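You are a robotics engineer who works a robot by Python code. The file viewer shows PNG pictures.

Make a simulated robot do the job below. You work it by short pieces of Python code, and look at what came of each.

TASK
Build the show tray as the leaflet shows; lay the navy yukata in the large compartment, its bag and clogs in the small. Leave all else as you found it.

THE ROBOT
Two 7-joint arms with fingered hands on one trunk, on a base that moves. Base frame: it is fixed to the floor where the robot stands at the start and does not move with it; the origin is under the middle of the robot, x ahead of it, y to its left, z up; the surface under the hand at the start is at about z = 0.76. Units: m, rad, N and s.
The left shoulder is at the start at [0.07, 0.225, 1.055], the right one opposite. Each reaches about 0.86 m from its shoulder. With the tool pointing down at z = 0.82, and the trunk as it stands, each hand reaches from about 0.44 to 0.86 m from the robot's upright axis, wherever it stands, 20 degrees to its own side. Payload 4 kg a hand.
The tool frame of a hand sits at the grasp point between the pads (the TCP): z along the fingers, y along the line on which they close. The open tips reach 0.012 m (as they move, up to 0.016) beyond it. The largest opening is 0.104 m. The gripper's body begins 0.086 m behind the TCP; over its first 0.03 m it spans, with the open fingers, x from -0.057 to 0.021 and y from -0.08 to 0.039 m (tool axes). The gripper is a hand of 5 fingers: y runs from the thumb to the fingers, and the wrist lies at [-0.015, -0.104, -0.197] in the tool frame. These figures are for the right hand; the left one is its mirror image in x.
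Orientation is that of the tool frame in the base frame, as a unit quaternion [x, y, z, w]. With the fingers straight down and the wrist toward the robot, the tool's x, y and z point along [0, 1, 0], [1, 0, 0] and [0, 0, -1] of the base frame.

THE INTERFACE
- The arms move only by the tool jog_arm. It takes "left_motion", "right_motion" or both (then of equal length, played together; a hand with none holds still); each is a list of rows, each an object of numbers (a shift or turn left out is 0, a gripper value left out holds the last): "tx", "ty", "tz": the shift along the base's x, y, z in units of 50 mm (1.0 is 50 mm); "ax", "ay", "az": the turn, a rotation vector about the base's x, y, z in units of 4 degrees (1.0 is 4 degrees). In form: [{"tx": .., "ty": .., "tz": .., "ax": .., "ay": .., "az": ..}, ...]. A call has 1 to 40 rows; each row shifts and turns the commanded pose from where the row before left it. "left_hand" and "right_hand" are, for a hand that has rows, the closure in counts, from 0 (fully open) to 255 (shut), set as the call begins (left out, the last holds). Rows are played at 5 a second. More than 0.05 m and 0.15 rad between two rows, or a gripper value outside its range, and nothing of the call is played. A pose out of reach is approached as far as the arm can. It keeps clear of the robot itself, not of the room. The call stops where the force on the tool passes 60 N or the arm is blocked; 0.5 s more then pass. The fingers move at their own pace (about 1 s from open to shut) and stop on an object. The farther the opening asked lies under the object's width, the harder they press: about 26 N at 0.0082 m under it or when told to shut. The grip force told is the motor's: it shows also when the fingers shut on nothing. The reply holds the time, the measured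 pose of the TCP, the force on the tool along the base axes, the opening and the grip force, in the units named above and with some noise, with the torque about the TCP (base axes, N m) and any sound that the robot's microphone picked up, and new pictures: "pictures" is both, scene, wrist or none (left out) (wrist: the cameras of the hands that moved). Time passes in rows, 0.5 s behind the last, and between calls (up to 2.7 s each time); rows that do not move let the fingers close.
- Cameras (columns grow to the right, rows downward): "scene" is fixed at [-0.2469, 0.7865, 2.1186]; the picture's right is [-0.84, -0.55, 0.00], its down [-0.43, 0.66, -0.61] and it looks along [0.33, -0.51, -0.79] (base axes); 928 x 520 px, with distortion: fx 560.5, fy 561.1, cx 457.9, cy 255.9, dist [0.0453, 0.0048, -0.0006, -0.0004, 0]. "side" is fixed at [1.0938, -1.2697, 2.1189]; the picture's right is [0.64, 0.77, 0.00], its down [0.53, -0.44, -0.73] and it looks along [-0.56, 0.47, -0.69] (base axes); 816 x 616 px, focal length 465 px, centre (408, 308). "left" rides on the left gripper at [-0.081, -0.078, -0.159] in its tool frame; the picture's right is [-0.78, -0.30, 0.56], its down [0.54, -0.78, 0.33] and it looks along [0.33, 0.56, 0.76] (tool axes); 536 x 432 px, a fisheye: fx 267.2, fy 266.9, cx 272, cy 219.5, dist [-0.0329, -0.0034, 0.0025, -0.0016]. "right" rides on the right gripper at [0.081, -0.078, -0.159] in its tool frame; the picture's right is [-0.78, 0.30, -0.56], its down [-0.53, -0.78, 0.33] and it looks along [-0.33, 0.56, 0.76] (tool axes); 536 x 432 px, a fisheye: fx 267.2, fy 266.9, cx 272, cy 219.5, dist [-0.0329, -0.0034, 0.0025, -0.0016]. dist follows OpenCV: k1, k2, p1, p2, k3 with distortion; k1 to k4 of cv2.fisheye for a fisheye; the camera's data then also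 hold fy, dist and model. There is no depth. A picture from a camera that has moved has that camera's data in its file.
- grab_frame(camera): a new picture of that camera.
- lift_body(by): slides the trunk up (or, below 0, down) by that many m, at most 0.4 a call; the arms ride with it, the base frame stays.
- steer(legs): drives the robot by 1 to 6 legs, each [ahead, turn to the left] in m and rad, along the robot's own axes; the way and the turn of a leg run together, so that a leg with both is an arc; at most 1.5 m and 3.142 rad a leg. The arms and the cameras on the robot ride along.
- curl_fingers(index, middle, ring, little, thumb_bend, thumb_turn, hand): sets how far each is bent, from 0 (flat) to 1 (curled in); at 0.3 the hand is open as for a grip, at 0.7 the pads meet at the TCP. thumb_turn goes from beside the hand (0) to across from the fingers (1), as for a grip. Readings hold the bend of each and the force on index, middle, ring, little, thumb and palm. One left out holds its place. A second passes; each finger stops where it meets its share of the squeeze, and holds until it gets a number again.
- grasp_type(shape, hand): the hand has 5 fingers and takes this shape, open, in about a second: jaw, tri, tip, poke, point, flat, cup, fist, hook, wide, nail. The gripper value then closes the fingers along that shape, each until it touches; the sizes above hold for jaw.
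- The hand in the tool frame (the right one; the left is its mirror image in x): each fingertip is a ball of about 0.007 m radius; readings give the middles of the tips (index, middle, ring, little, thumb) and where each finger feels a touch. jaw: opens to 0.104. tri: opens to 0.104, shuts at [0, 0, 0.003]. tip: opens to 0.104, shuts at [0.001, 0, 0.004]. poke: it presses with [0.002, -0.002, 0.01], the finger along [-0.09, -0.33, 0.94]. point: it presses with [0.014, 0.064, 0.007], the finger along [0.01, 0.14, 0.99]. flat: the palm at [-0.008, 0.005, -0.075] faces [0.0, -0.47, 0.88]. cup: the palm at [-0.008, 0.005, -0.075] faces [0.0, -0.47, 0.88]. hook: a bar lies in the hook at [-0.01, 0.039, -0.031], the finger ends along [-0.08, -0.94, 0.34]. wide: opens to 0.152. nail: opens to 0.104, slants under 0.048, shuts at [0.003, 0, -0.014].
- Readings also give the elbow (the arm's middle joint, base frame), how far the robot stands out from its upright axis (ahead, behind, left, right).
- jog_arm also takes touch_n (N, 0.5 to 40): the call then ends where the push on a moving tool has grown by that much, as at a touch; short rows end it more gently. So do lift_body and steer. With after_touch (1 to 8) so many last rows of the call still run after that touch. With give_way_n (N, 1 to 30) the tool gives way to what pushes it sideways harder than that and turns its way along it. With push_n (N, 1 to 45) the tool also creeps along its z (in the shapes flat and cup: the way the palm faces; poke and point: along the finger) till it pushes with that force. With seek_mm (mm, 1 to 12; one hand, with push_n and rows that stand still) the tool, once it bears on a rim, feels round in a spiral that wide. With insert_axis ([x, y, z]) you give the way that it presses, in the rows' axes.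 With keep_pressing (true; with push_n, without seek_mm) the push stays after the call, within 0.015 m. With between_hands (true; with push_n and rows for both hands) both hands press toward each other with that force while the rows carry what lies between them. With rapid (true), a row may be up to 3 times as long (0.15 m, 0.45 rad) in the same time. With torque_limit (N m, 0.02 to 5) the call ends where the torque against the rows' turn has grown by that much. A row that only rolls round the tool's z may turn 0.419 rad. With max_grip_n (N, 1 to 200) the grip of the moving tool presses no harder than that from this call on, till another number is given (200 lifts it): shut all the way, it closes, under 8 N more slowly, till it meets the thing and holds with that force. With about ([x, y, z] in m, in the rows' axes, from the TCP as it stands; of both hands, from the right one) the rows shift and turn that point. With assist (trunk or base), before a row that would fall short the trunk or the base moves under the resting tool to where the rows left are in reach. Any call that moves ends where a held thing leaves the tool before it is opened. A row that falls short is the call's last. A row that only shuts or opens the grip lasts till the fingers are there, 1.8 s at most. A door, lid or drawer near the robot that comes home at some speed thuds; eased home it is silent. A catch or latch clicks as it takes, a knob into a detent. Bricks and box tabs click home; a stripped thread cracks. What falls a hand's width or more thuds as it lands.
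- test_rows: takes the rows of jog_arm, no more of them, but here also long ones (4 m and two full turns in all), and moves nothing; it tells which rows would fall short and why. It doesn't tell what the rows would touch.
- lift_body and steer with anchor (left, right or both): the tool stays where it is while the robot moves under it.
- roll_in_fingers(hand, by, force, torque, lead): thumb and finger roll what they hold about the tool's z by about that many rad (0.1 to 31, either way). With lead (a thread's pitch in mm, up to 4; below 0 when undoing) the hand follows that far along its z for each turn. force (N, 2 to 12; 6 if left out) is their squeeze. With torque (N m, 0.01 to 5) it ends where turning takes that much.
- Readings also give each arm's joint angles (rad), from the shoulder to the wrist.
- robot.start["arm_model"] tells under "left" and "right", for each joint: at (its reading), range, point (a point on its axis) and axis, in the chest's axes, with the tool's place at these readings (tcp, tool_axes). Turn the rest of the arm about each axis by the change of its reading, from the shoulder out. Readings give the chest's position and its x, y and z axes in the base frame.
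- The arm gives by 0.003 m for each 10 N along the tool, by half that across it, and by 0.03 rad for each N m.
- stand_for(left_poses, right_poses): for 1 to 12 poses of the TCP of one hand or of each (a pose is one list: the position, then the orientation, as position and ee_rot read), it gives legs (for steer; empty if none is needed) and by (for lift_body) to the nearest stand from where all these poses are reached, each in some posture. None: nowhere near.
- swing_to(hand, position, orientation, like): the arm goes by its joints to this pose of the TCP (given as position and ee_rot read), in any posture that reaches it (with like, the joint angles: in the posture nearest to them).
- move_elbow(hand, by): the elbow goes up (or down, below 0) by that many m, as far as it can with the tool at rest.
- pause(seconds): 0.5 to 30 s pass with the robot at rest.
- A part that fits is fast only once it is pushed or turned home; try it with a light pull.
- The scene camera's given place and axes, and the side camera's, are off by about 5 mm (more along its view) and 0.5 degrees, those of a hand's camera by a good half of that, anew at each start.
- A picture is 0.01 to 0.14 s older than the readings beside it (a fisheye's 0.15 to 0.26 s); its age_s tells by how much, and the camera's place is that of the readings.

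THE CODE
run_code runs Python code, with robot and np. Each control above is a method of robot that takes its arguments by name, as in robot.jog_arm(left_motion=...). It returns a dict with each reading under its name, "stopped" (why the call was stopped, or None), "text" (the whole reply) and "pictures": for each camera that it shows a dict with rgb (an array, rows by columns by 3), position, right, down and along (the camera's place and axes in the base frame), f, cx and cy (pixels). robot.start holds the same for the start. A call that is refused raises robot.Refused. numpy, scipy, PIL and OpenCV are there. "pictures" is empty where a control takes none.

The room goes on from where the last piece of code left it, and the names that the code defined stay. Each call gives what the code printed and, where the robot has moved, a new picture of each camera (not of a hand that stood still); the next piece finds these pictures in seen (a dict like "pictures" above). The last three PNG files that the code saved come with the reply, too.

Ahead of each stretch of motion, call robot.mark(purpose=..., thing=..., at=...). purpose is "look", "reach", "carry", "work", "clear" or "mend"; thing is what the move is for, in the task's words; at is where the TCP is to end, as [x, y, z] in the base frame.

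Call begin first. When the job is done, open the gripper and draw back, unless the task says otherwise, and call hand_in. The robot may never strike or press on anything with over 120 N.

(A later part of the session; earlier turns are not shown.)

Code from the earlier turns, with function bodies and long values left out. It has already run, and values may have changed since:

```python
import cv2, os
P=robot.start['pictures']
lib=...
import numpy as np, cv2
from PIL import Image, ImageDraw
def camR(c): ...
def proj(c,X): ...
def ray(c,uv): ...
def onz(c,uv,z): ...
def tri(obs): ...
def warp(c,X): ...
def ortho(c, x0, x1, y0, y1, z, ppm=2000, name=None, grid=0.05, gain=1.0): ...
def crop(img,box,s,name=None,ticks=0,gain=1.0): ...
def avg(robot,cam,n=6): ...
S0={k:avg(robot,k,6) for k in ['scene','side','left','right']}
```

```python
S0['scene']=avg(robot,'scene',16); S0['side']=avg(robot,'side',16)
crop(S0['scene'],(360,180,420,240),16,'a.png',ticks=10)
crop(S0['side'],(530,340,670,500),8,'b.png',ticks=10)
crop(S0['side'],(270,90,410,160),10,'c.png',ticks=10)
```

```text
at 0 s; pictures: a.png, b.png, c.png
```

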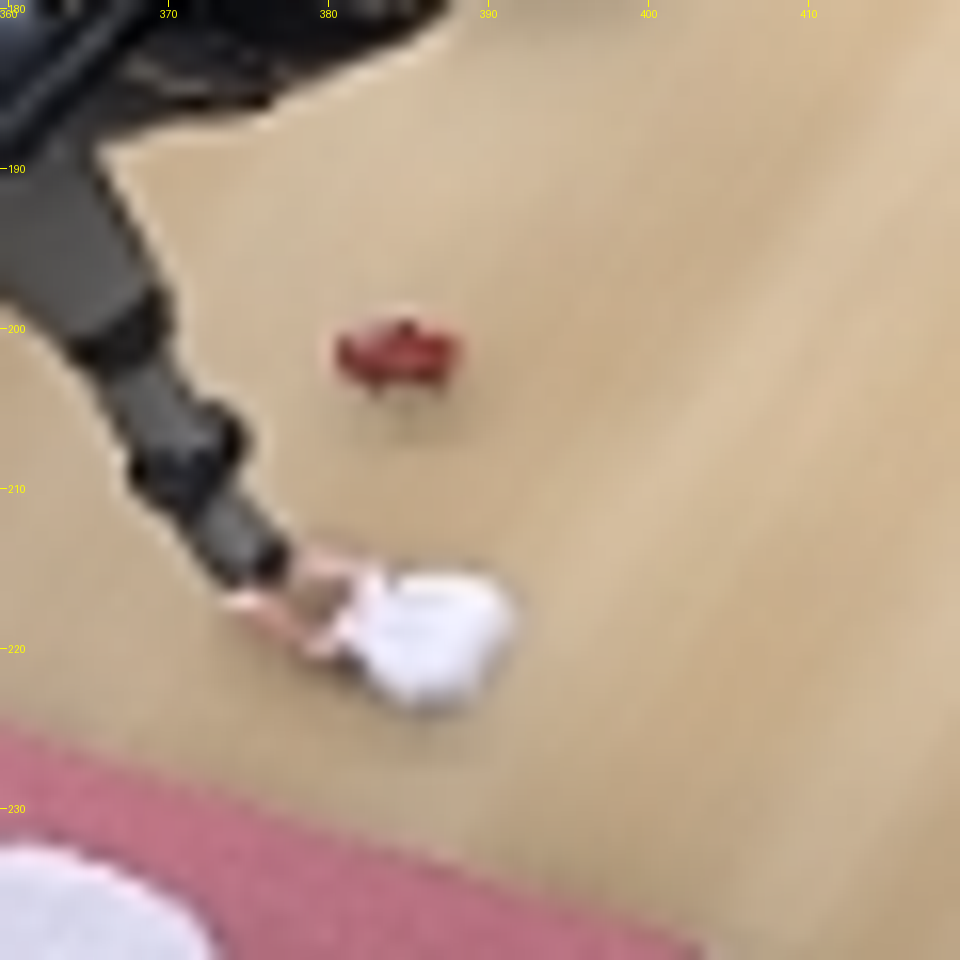

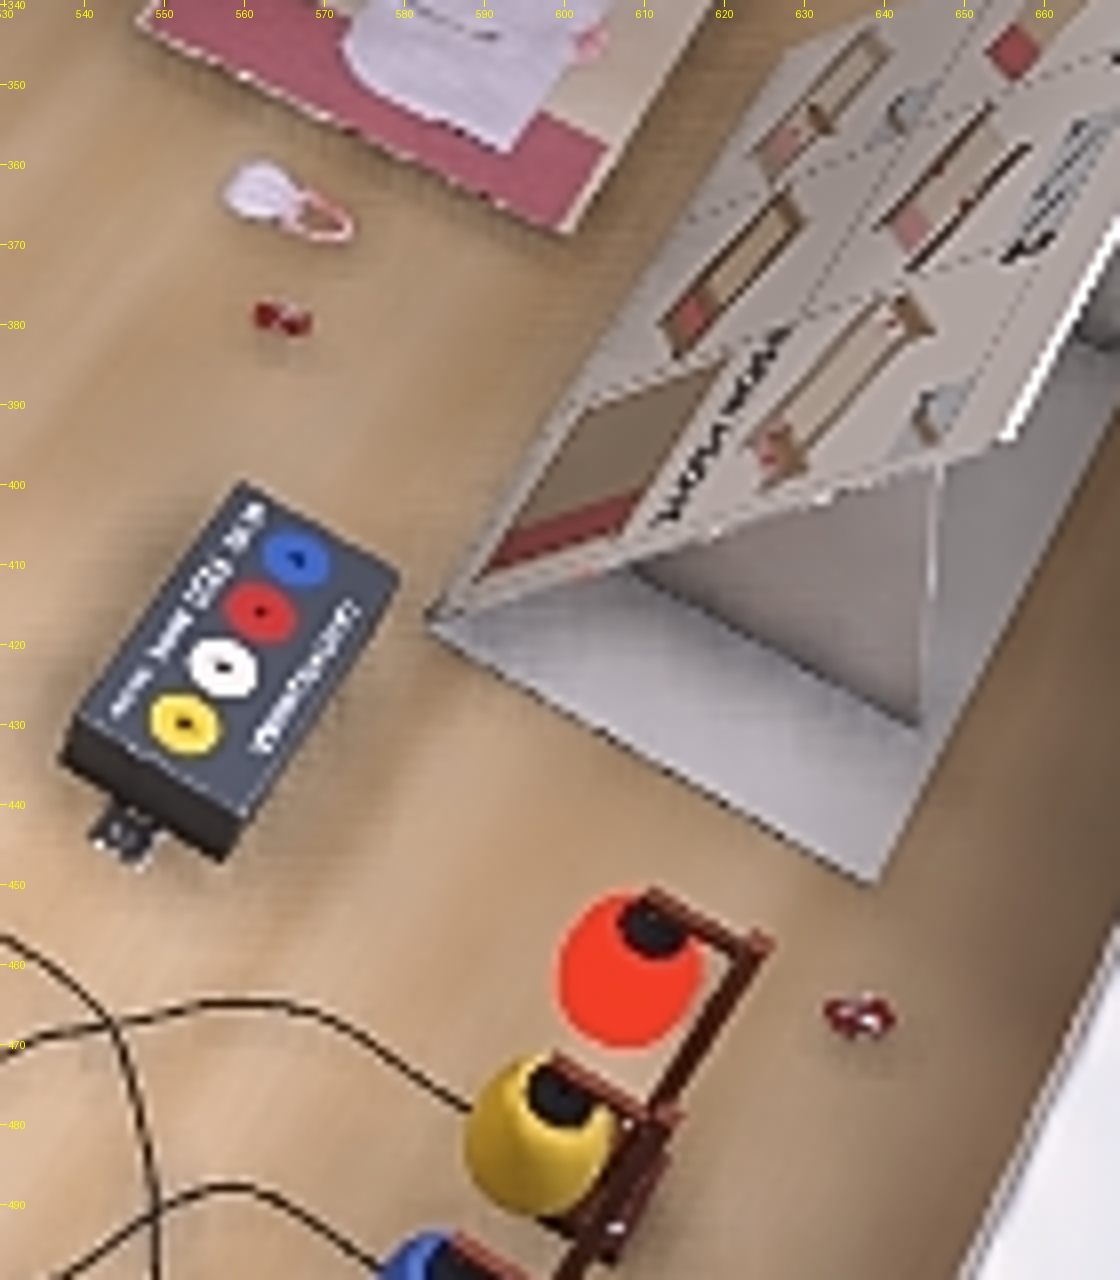

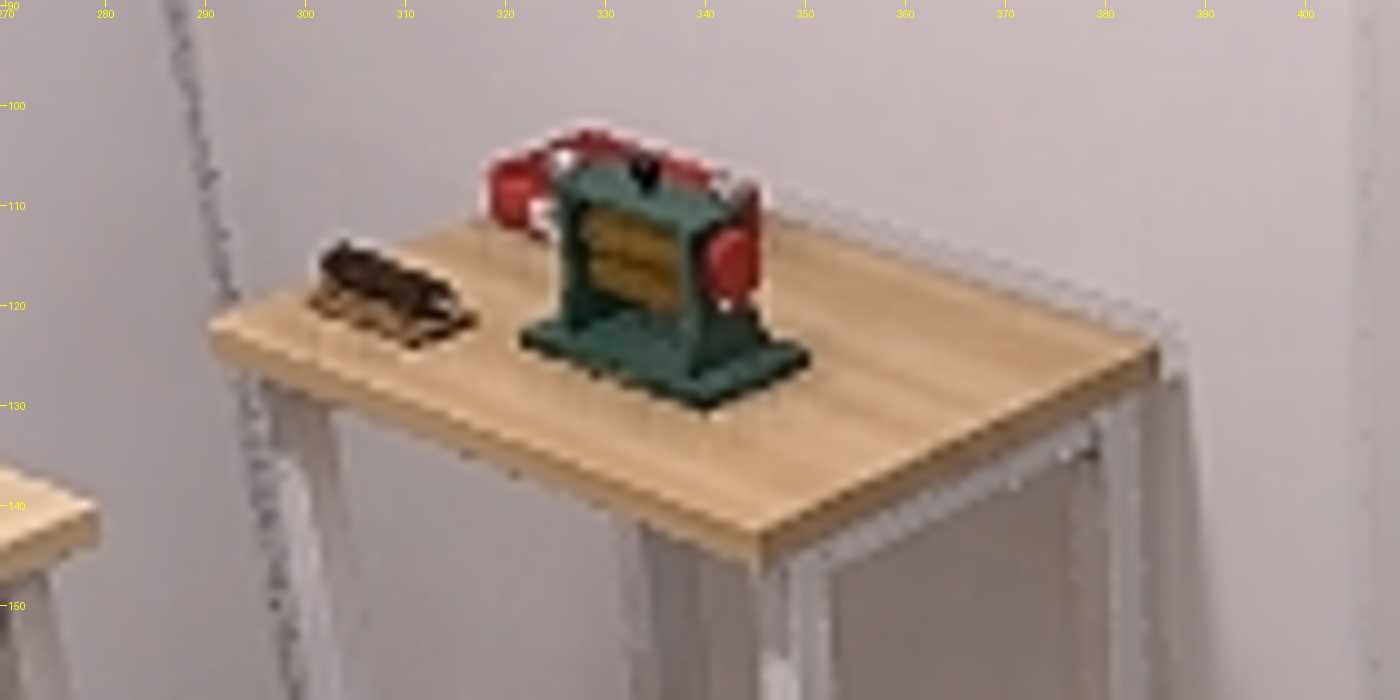

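```python
crop(S0['side'],(0,30,300,260),4.6,'a.png')
crop(S0['scene'],(270,200,480,510),4,'b.png')
# leaflet corners
sc=S0['scene']; sd=S0['side']
print('clog1',tri([(sc,(384.3,201.8)),(sd,(564.7,379.4))]))
print('bag',tri([(sc,(386,219)),(sd,(562.2,363.6))]))
print('clog2',onz(sd,(637,466.7),0.768))
crop(sc,(225,85,375,270),7,'c.png',ticks=10)
```

```text
clog1 (array([ 0.6542, -0.1511,  0.76  ]), [array([0.3, 0. ]), array([0.3, 0. ])])
bag (array([ 0.6031, -0.095 ,  0.7591]), [array([0.6, 0.1]), array([0.5, 0.1])])
clog2 [ 1.0069 -0.2682  0.768 ]
at 0 s; pictures: a.png, b.png, c.png
```

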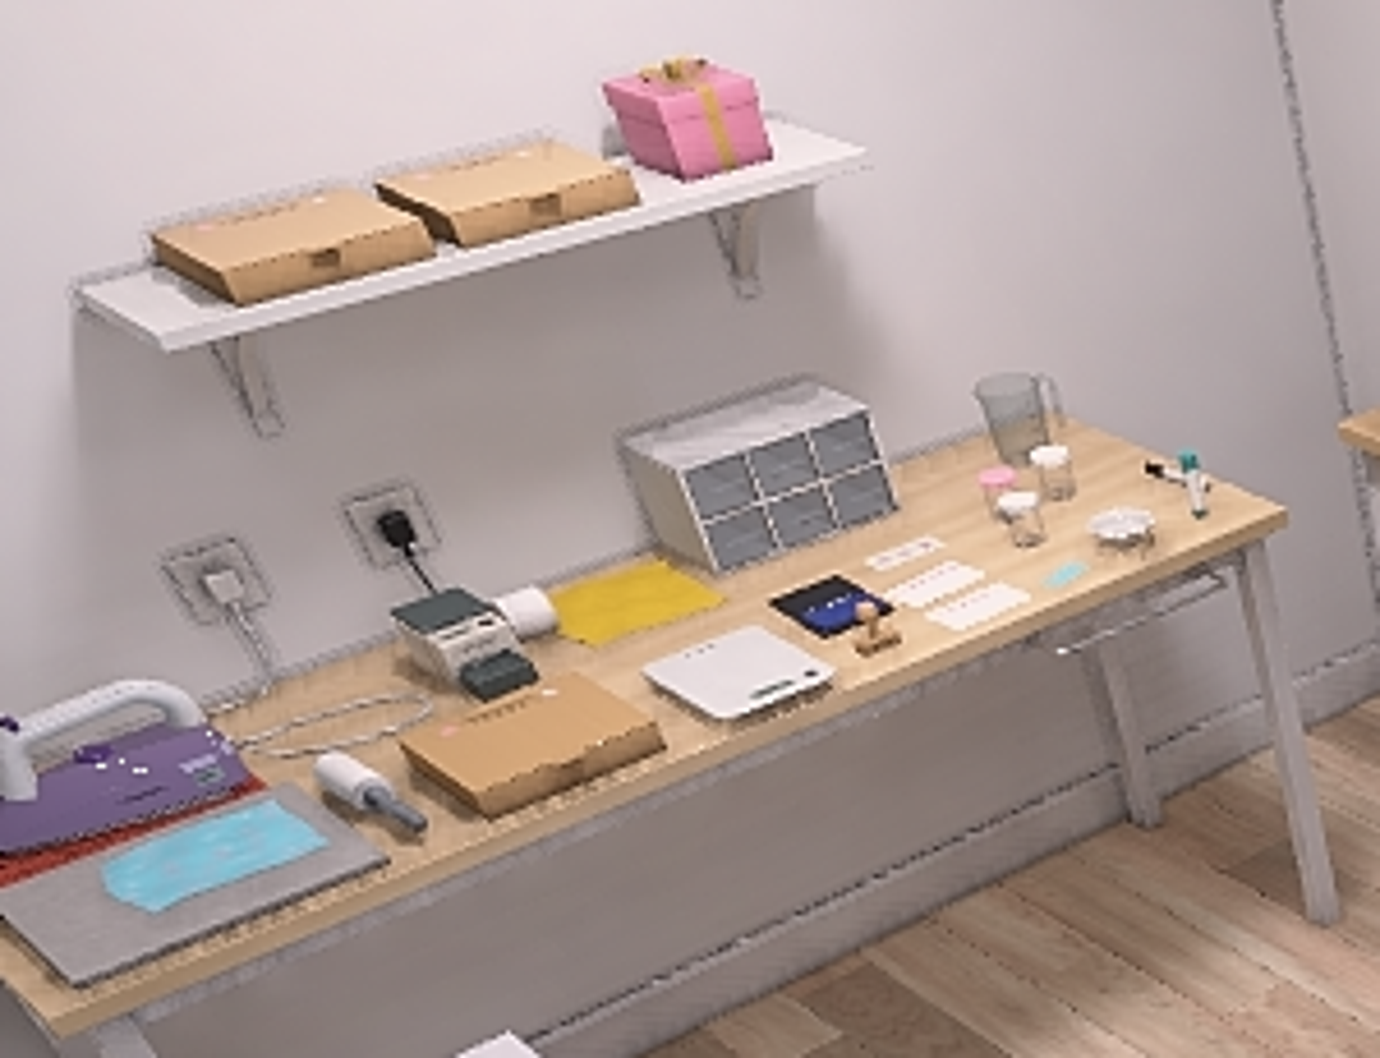

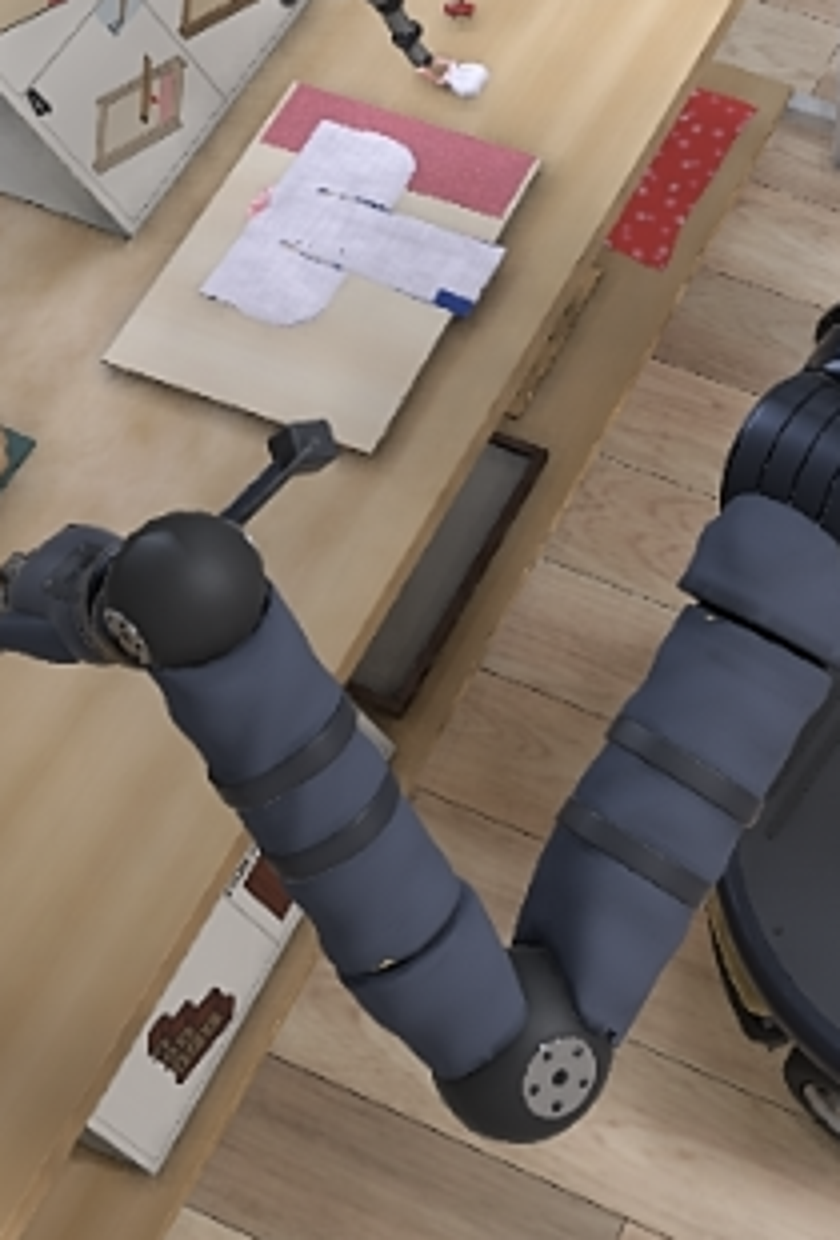

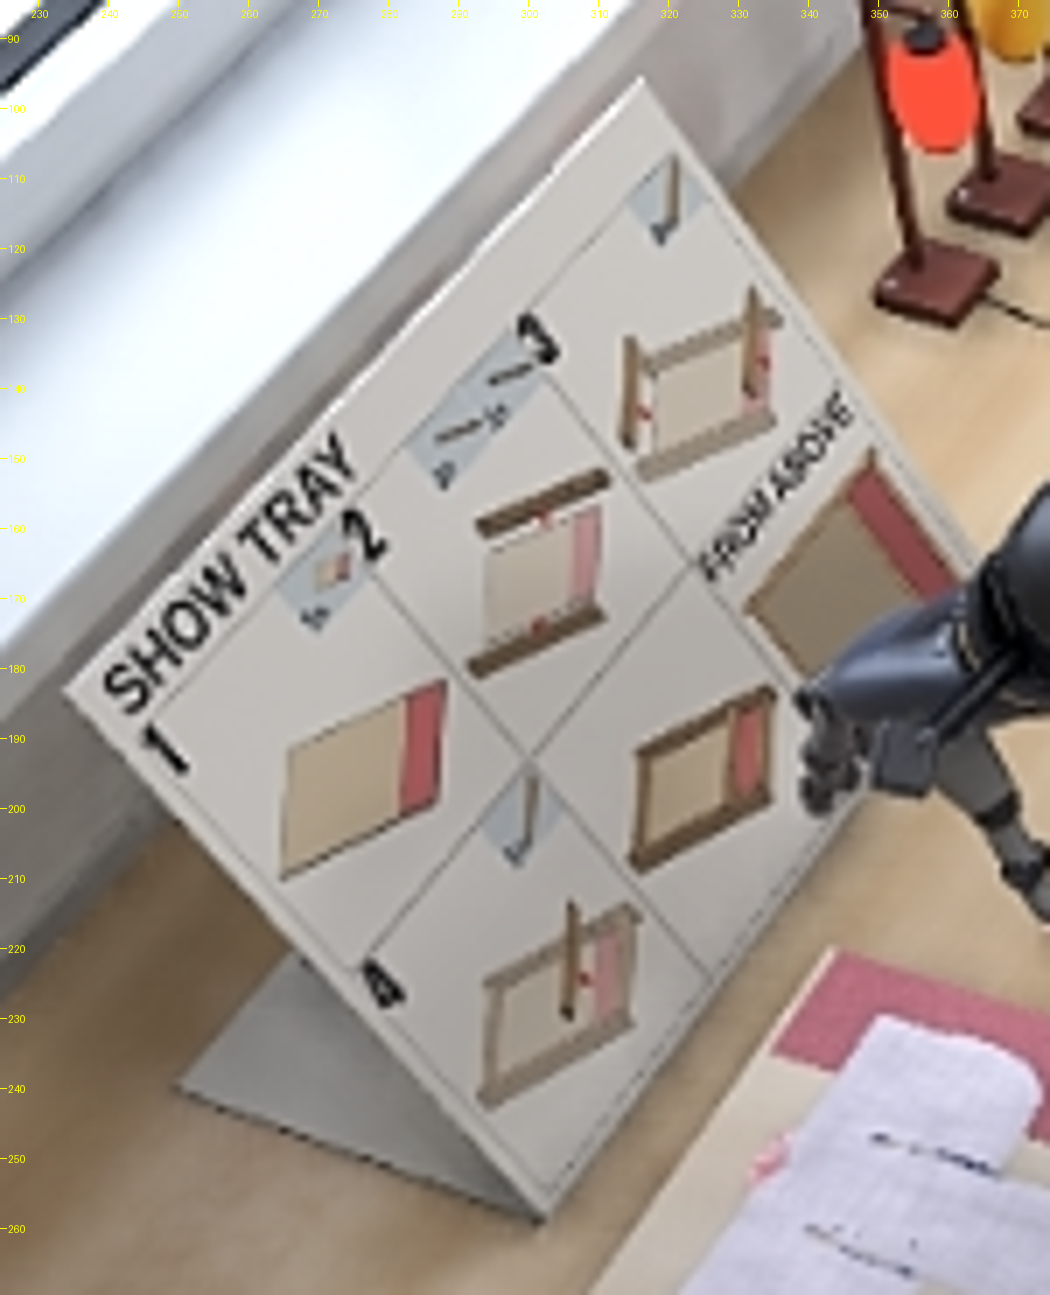

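```python
crop(sd,(570,260,760,430),7,'a.png',ticks=10)
crop(sc,(90,270,290,430),7,'b.png',ticks=10,gain=1.25)
crop(S0['left'],(180,60,370,260),7,'c.png',ticks=10)
```

```text
at 0 s; pictures: a.png, b.png, c.png
```

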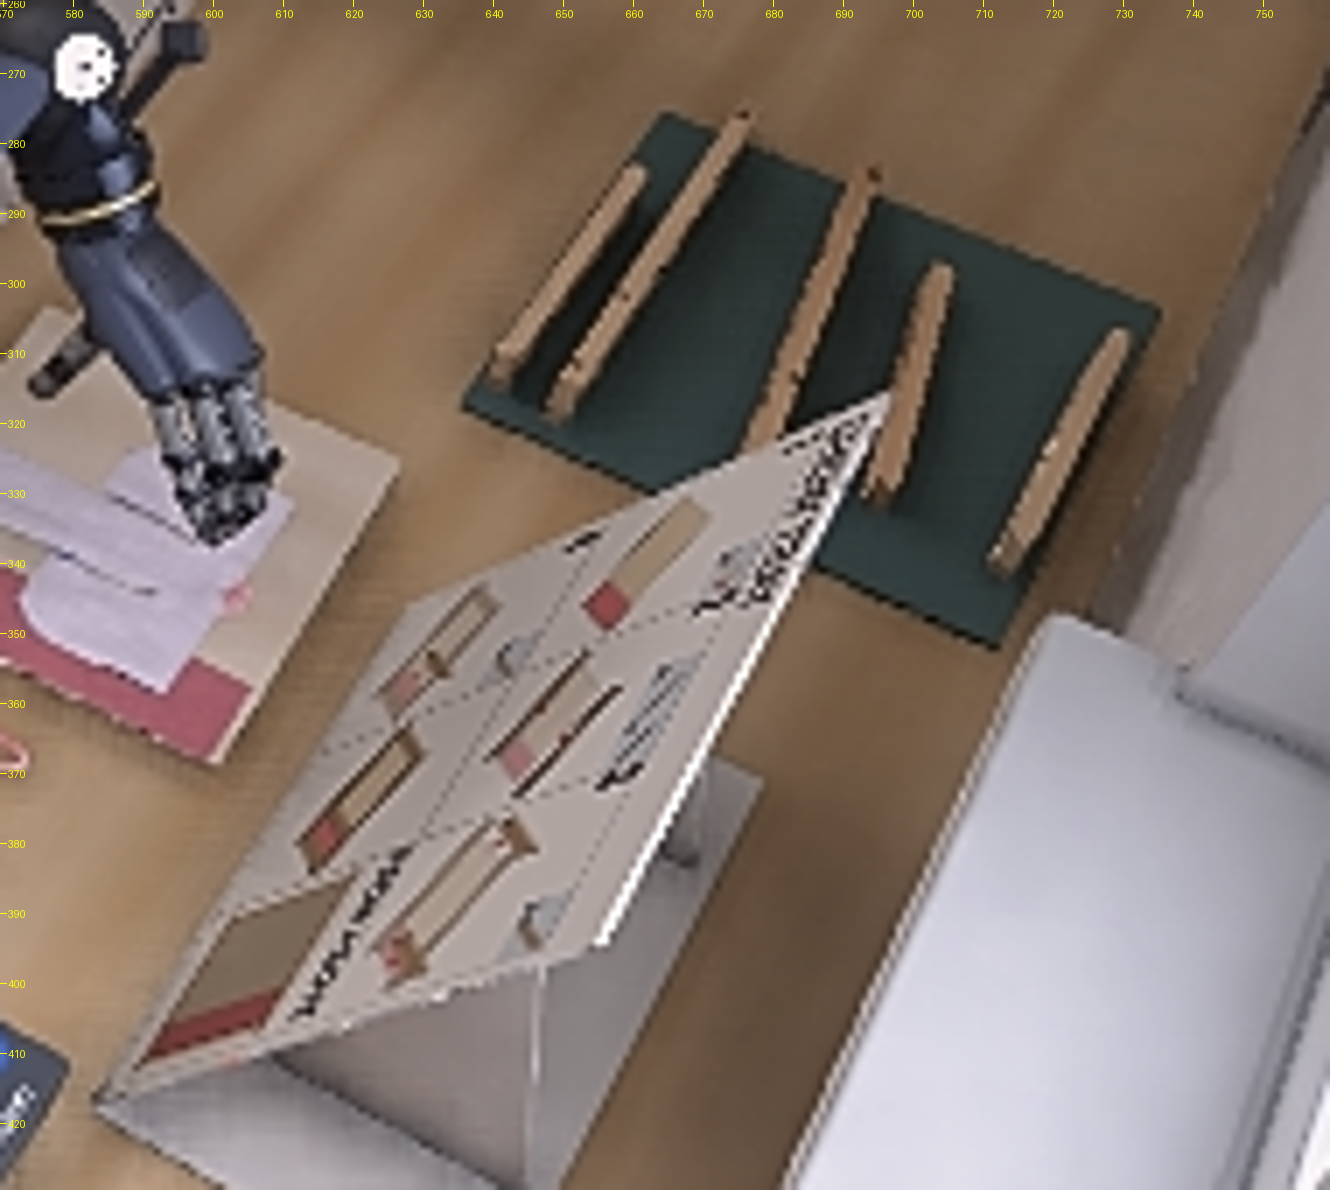

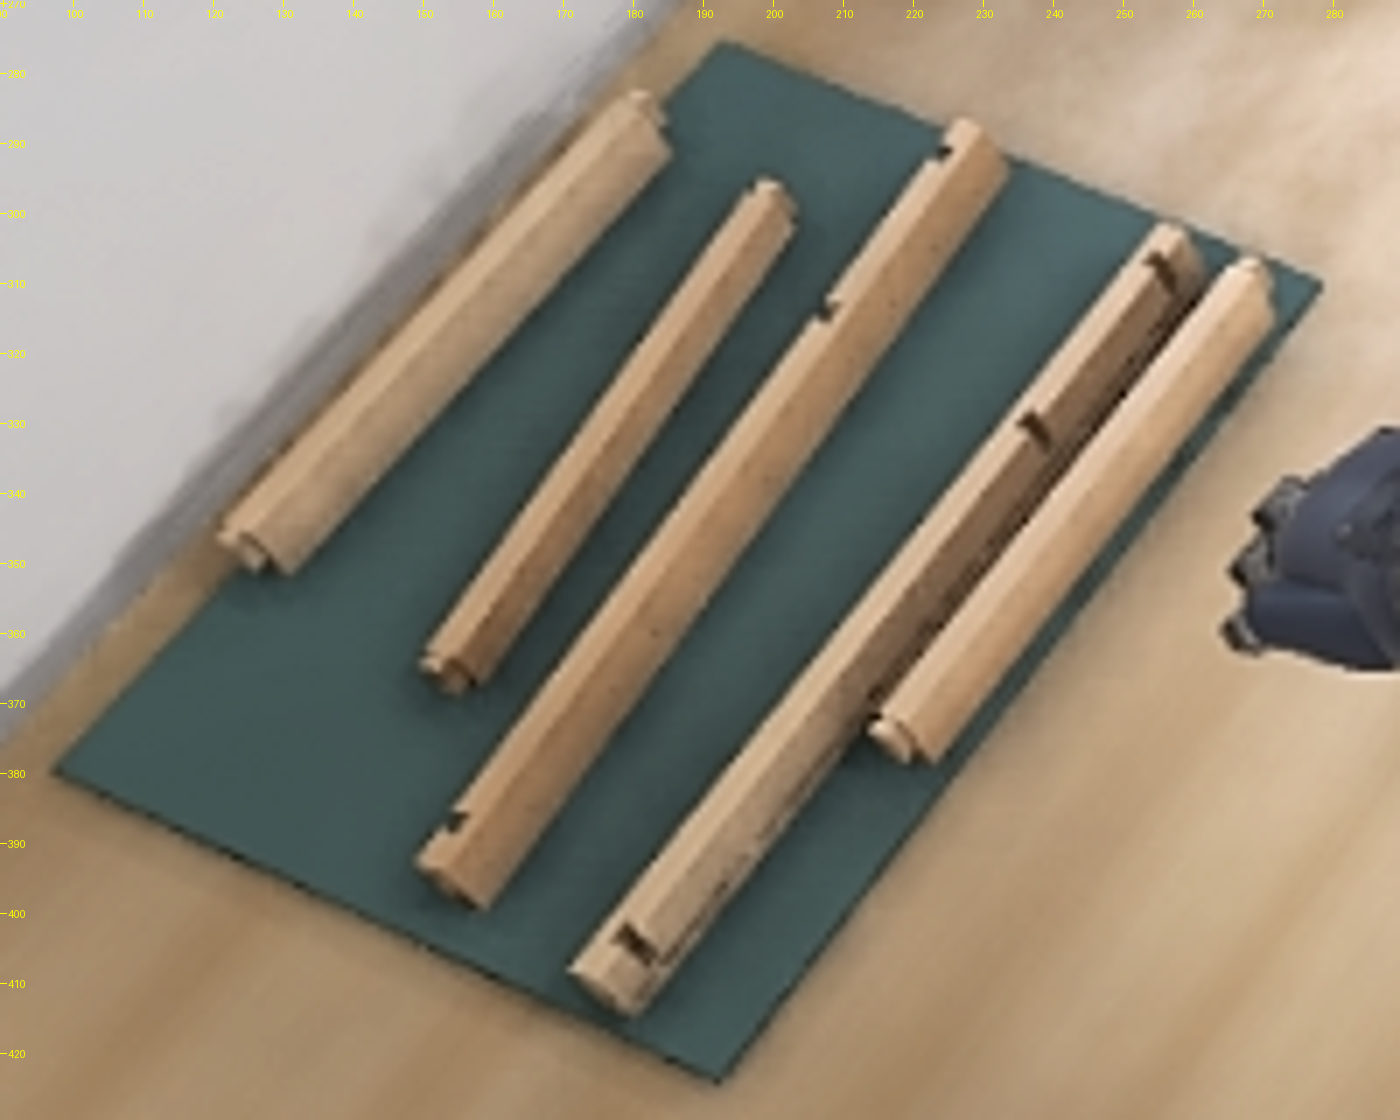

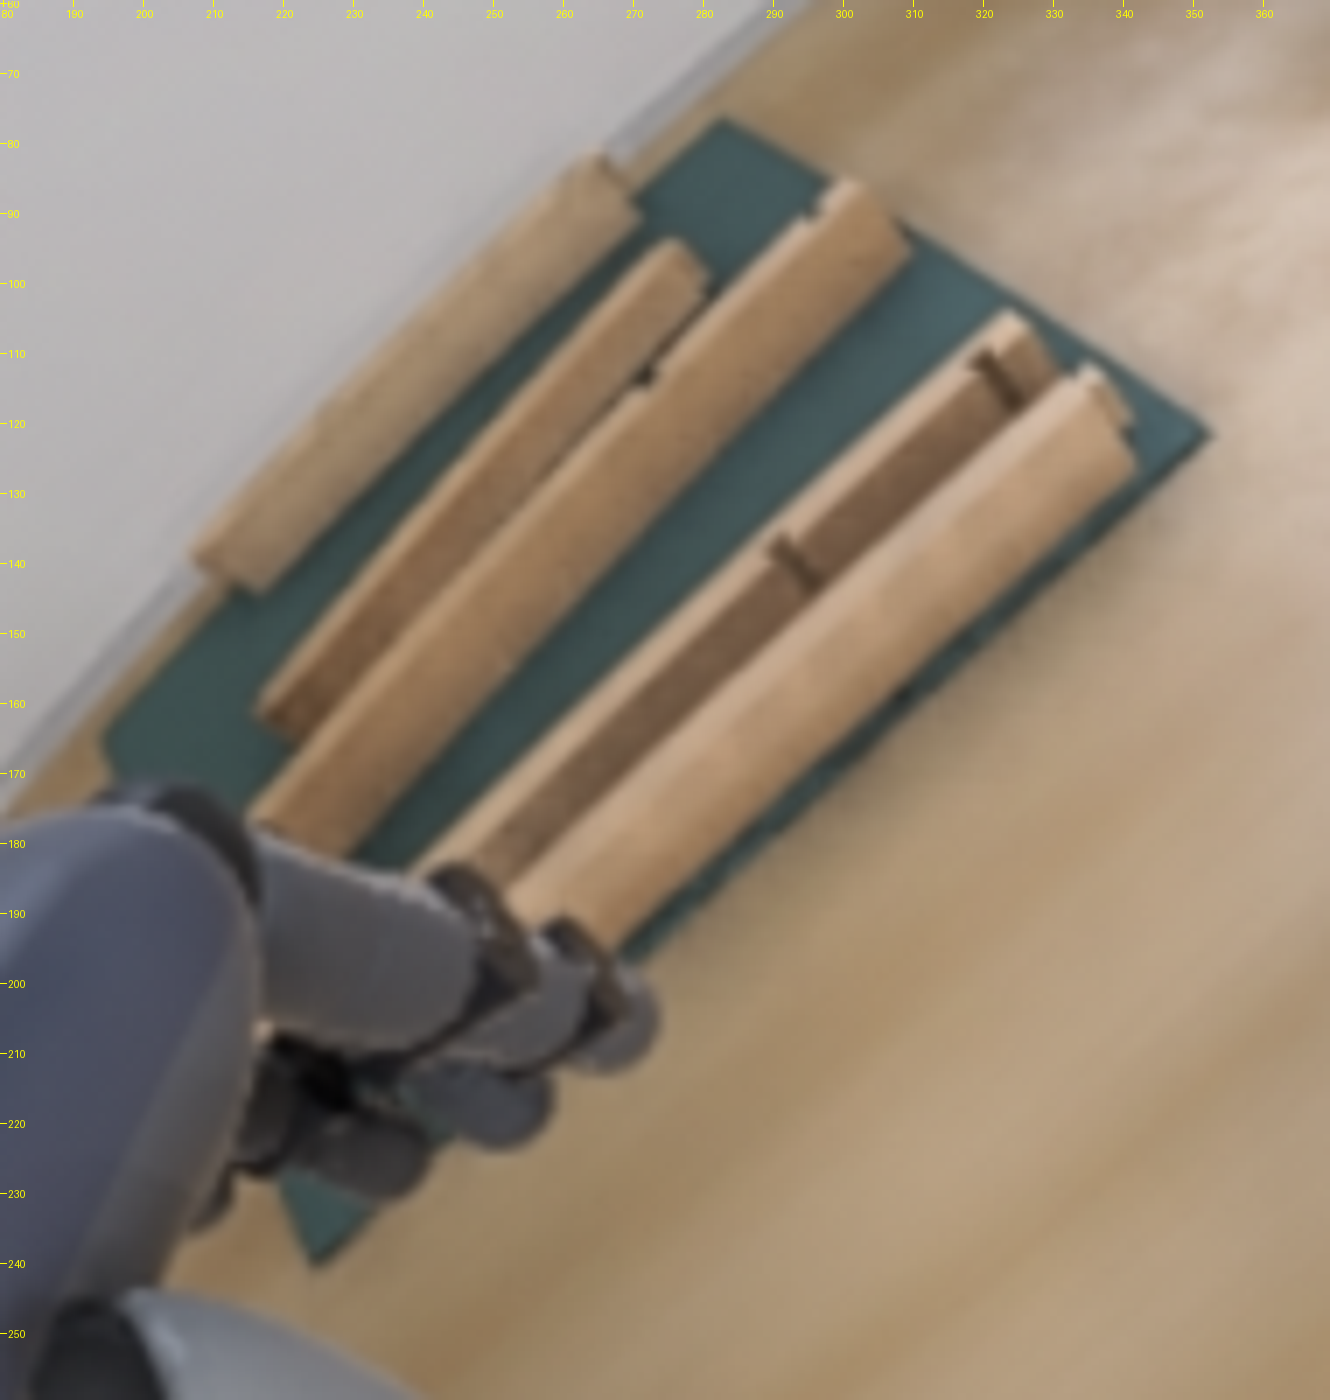

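```python
S0['left']=avg(robot,'left',12); S0['right']=avg(robot,'right',12)
crop(S0['left'],(335,0,536,175),7,'a.png',ticks=10)
crop(sc,(285,210,415,325),10,'b.png',ticks=10)
crop(S0['right'],(0,0,200,200),7,'c.png',ticks=10)
```

```text
at 0 s; pictures: a.png, b.png, c.png
```

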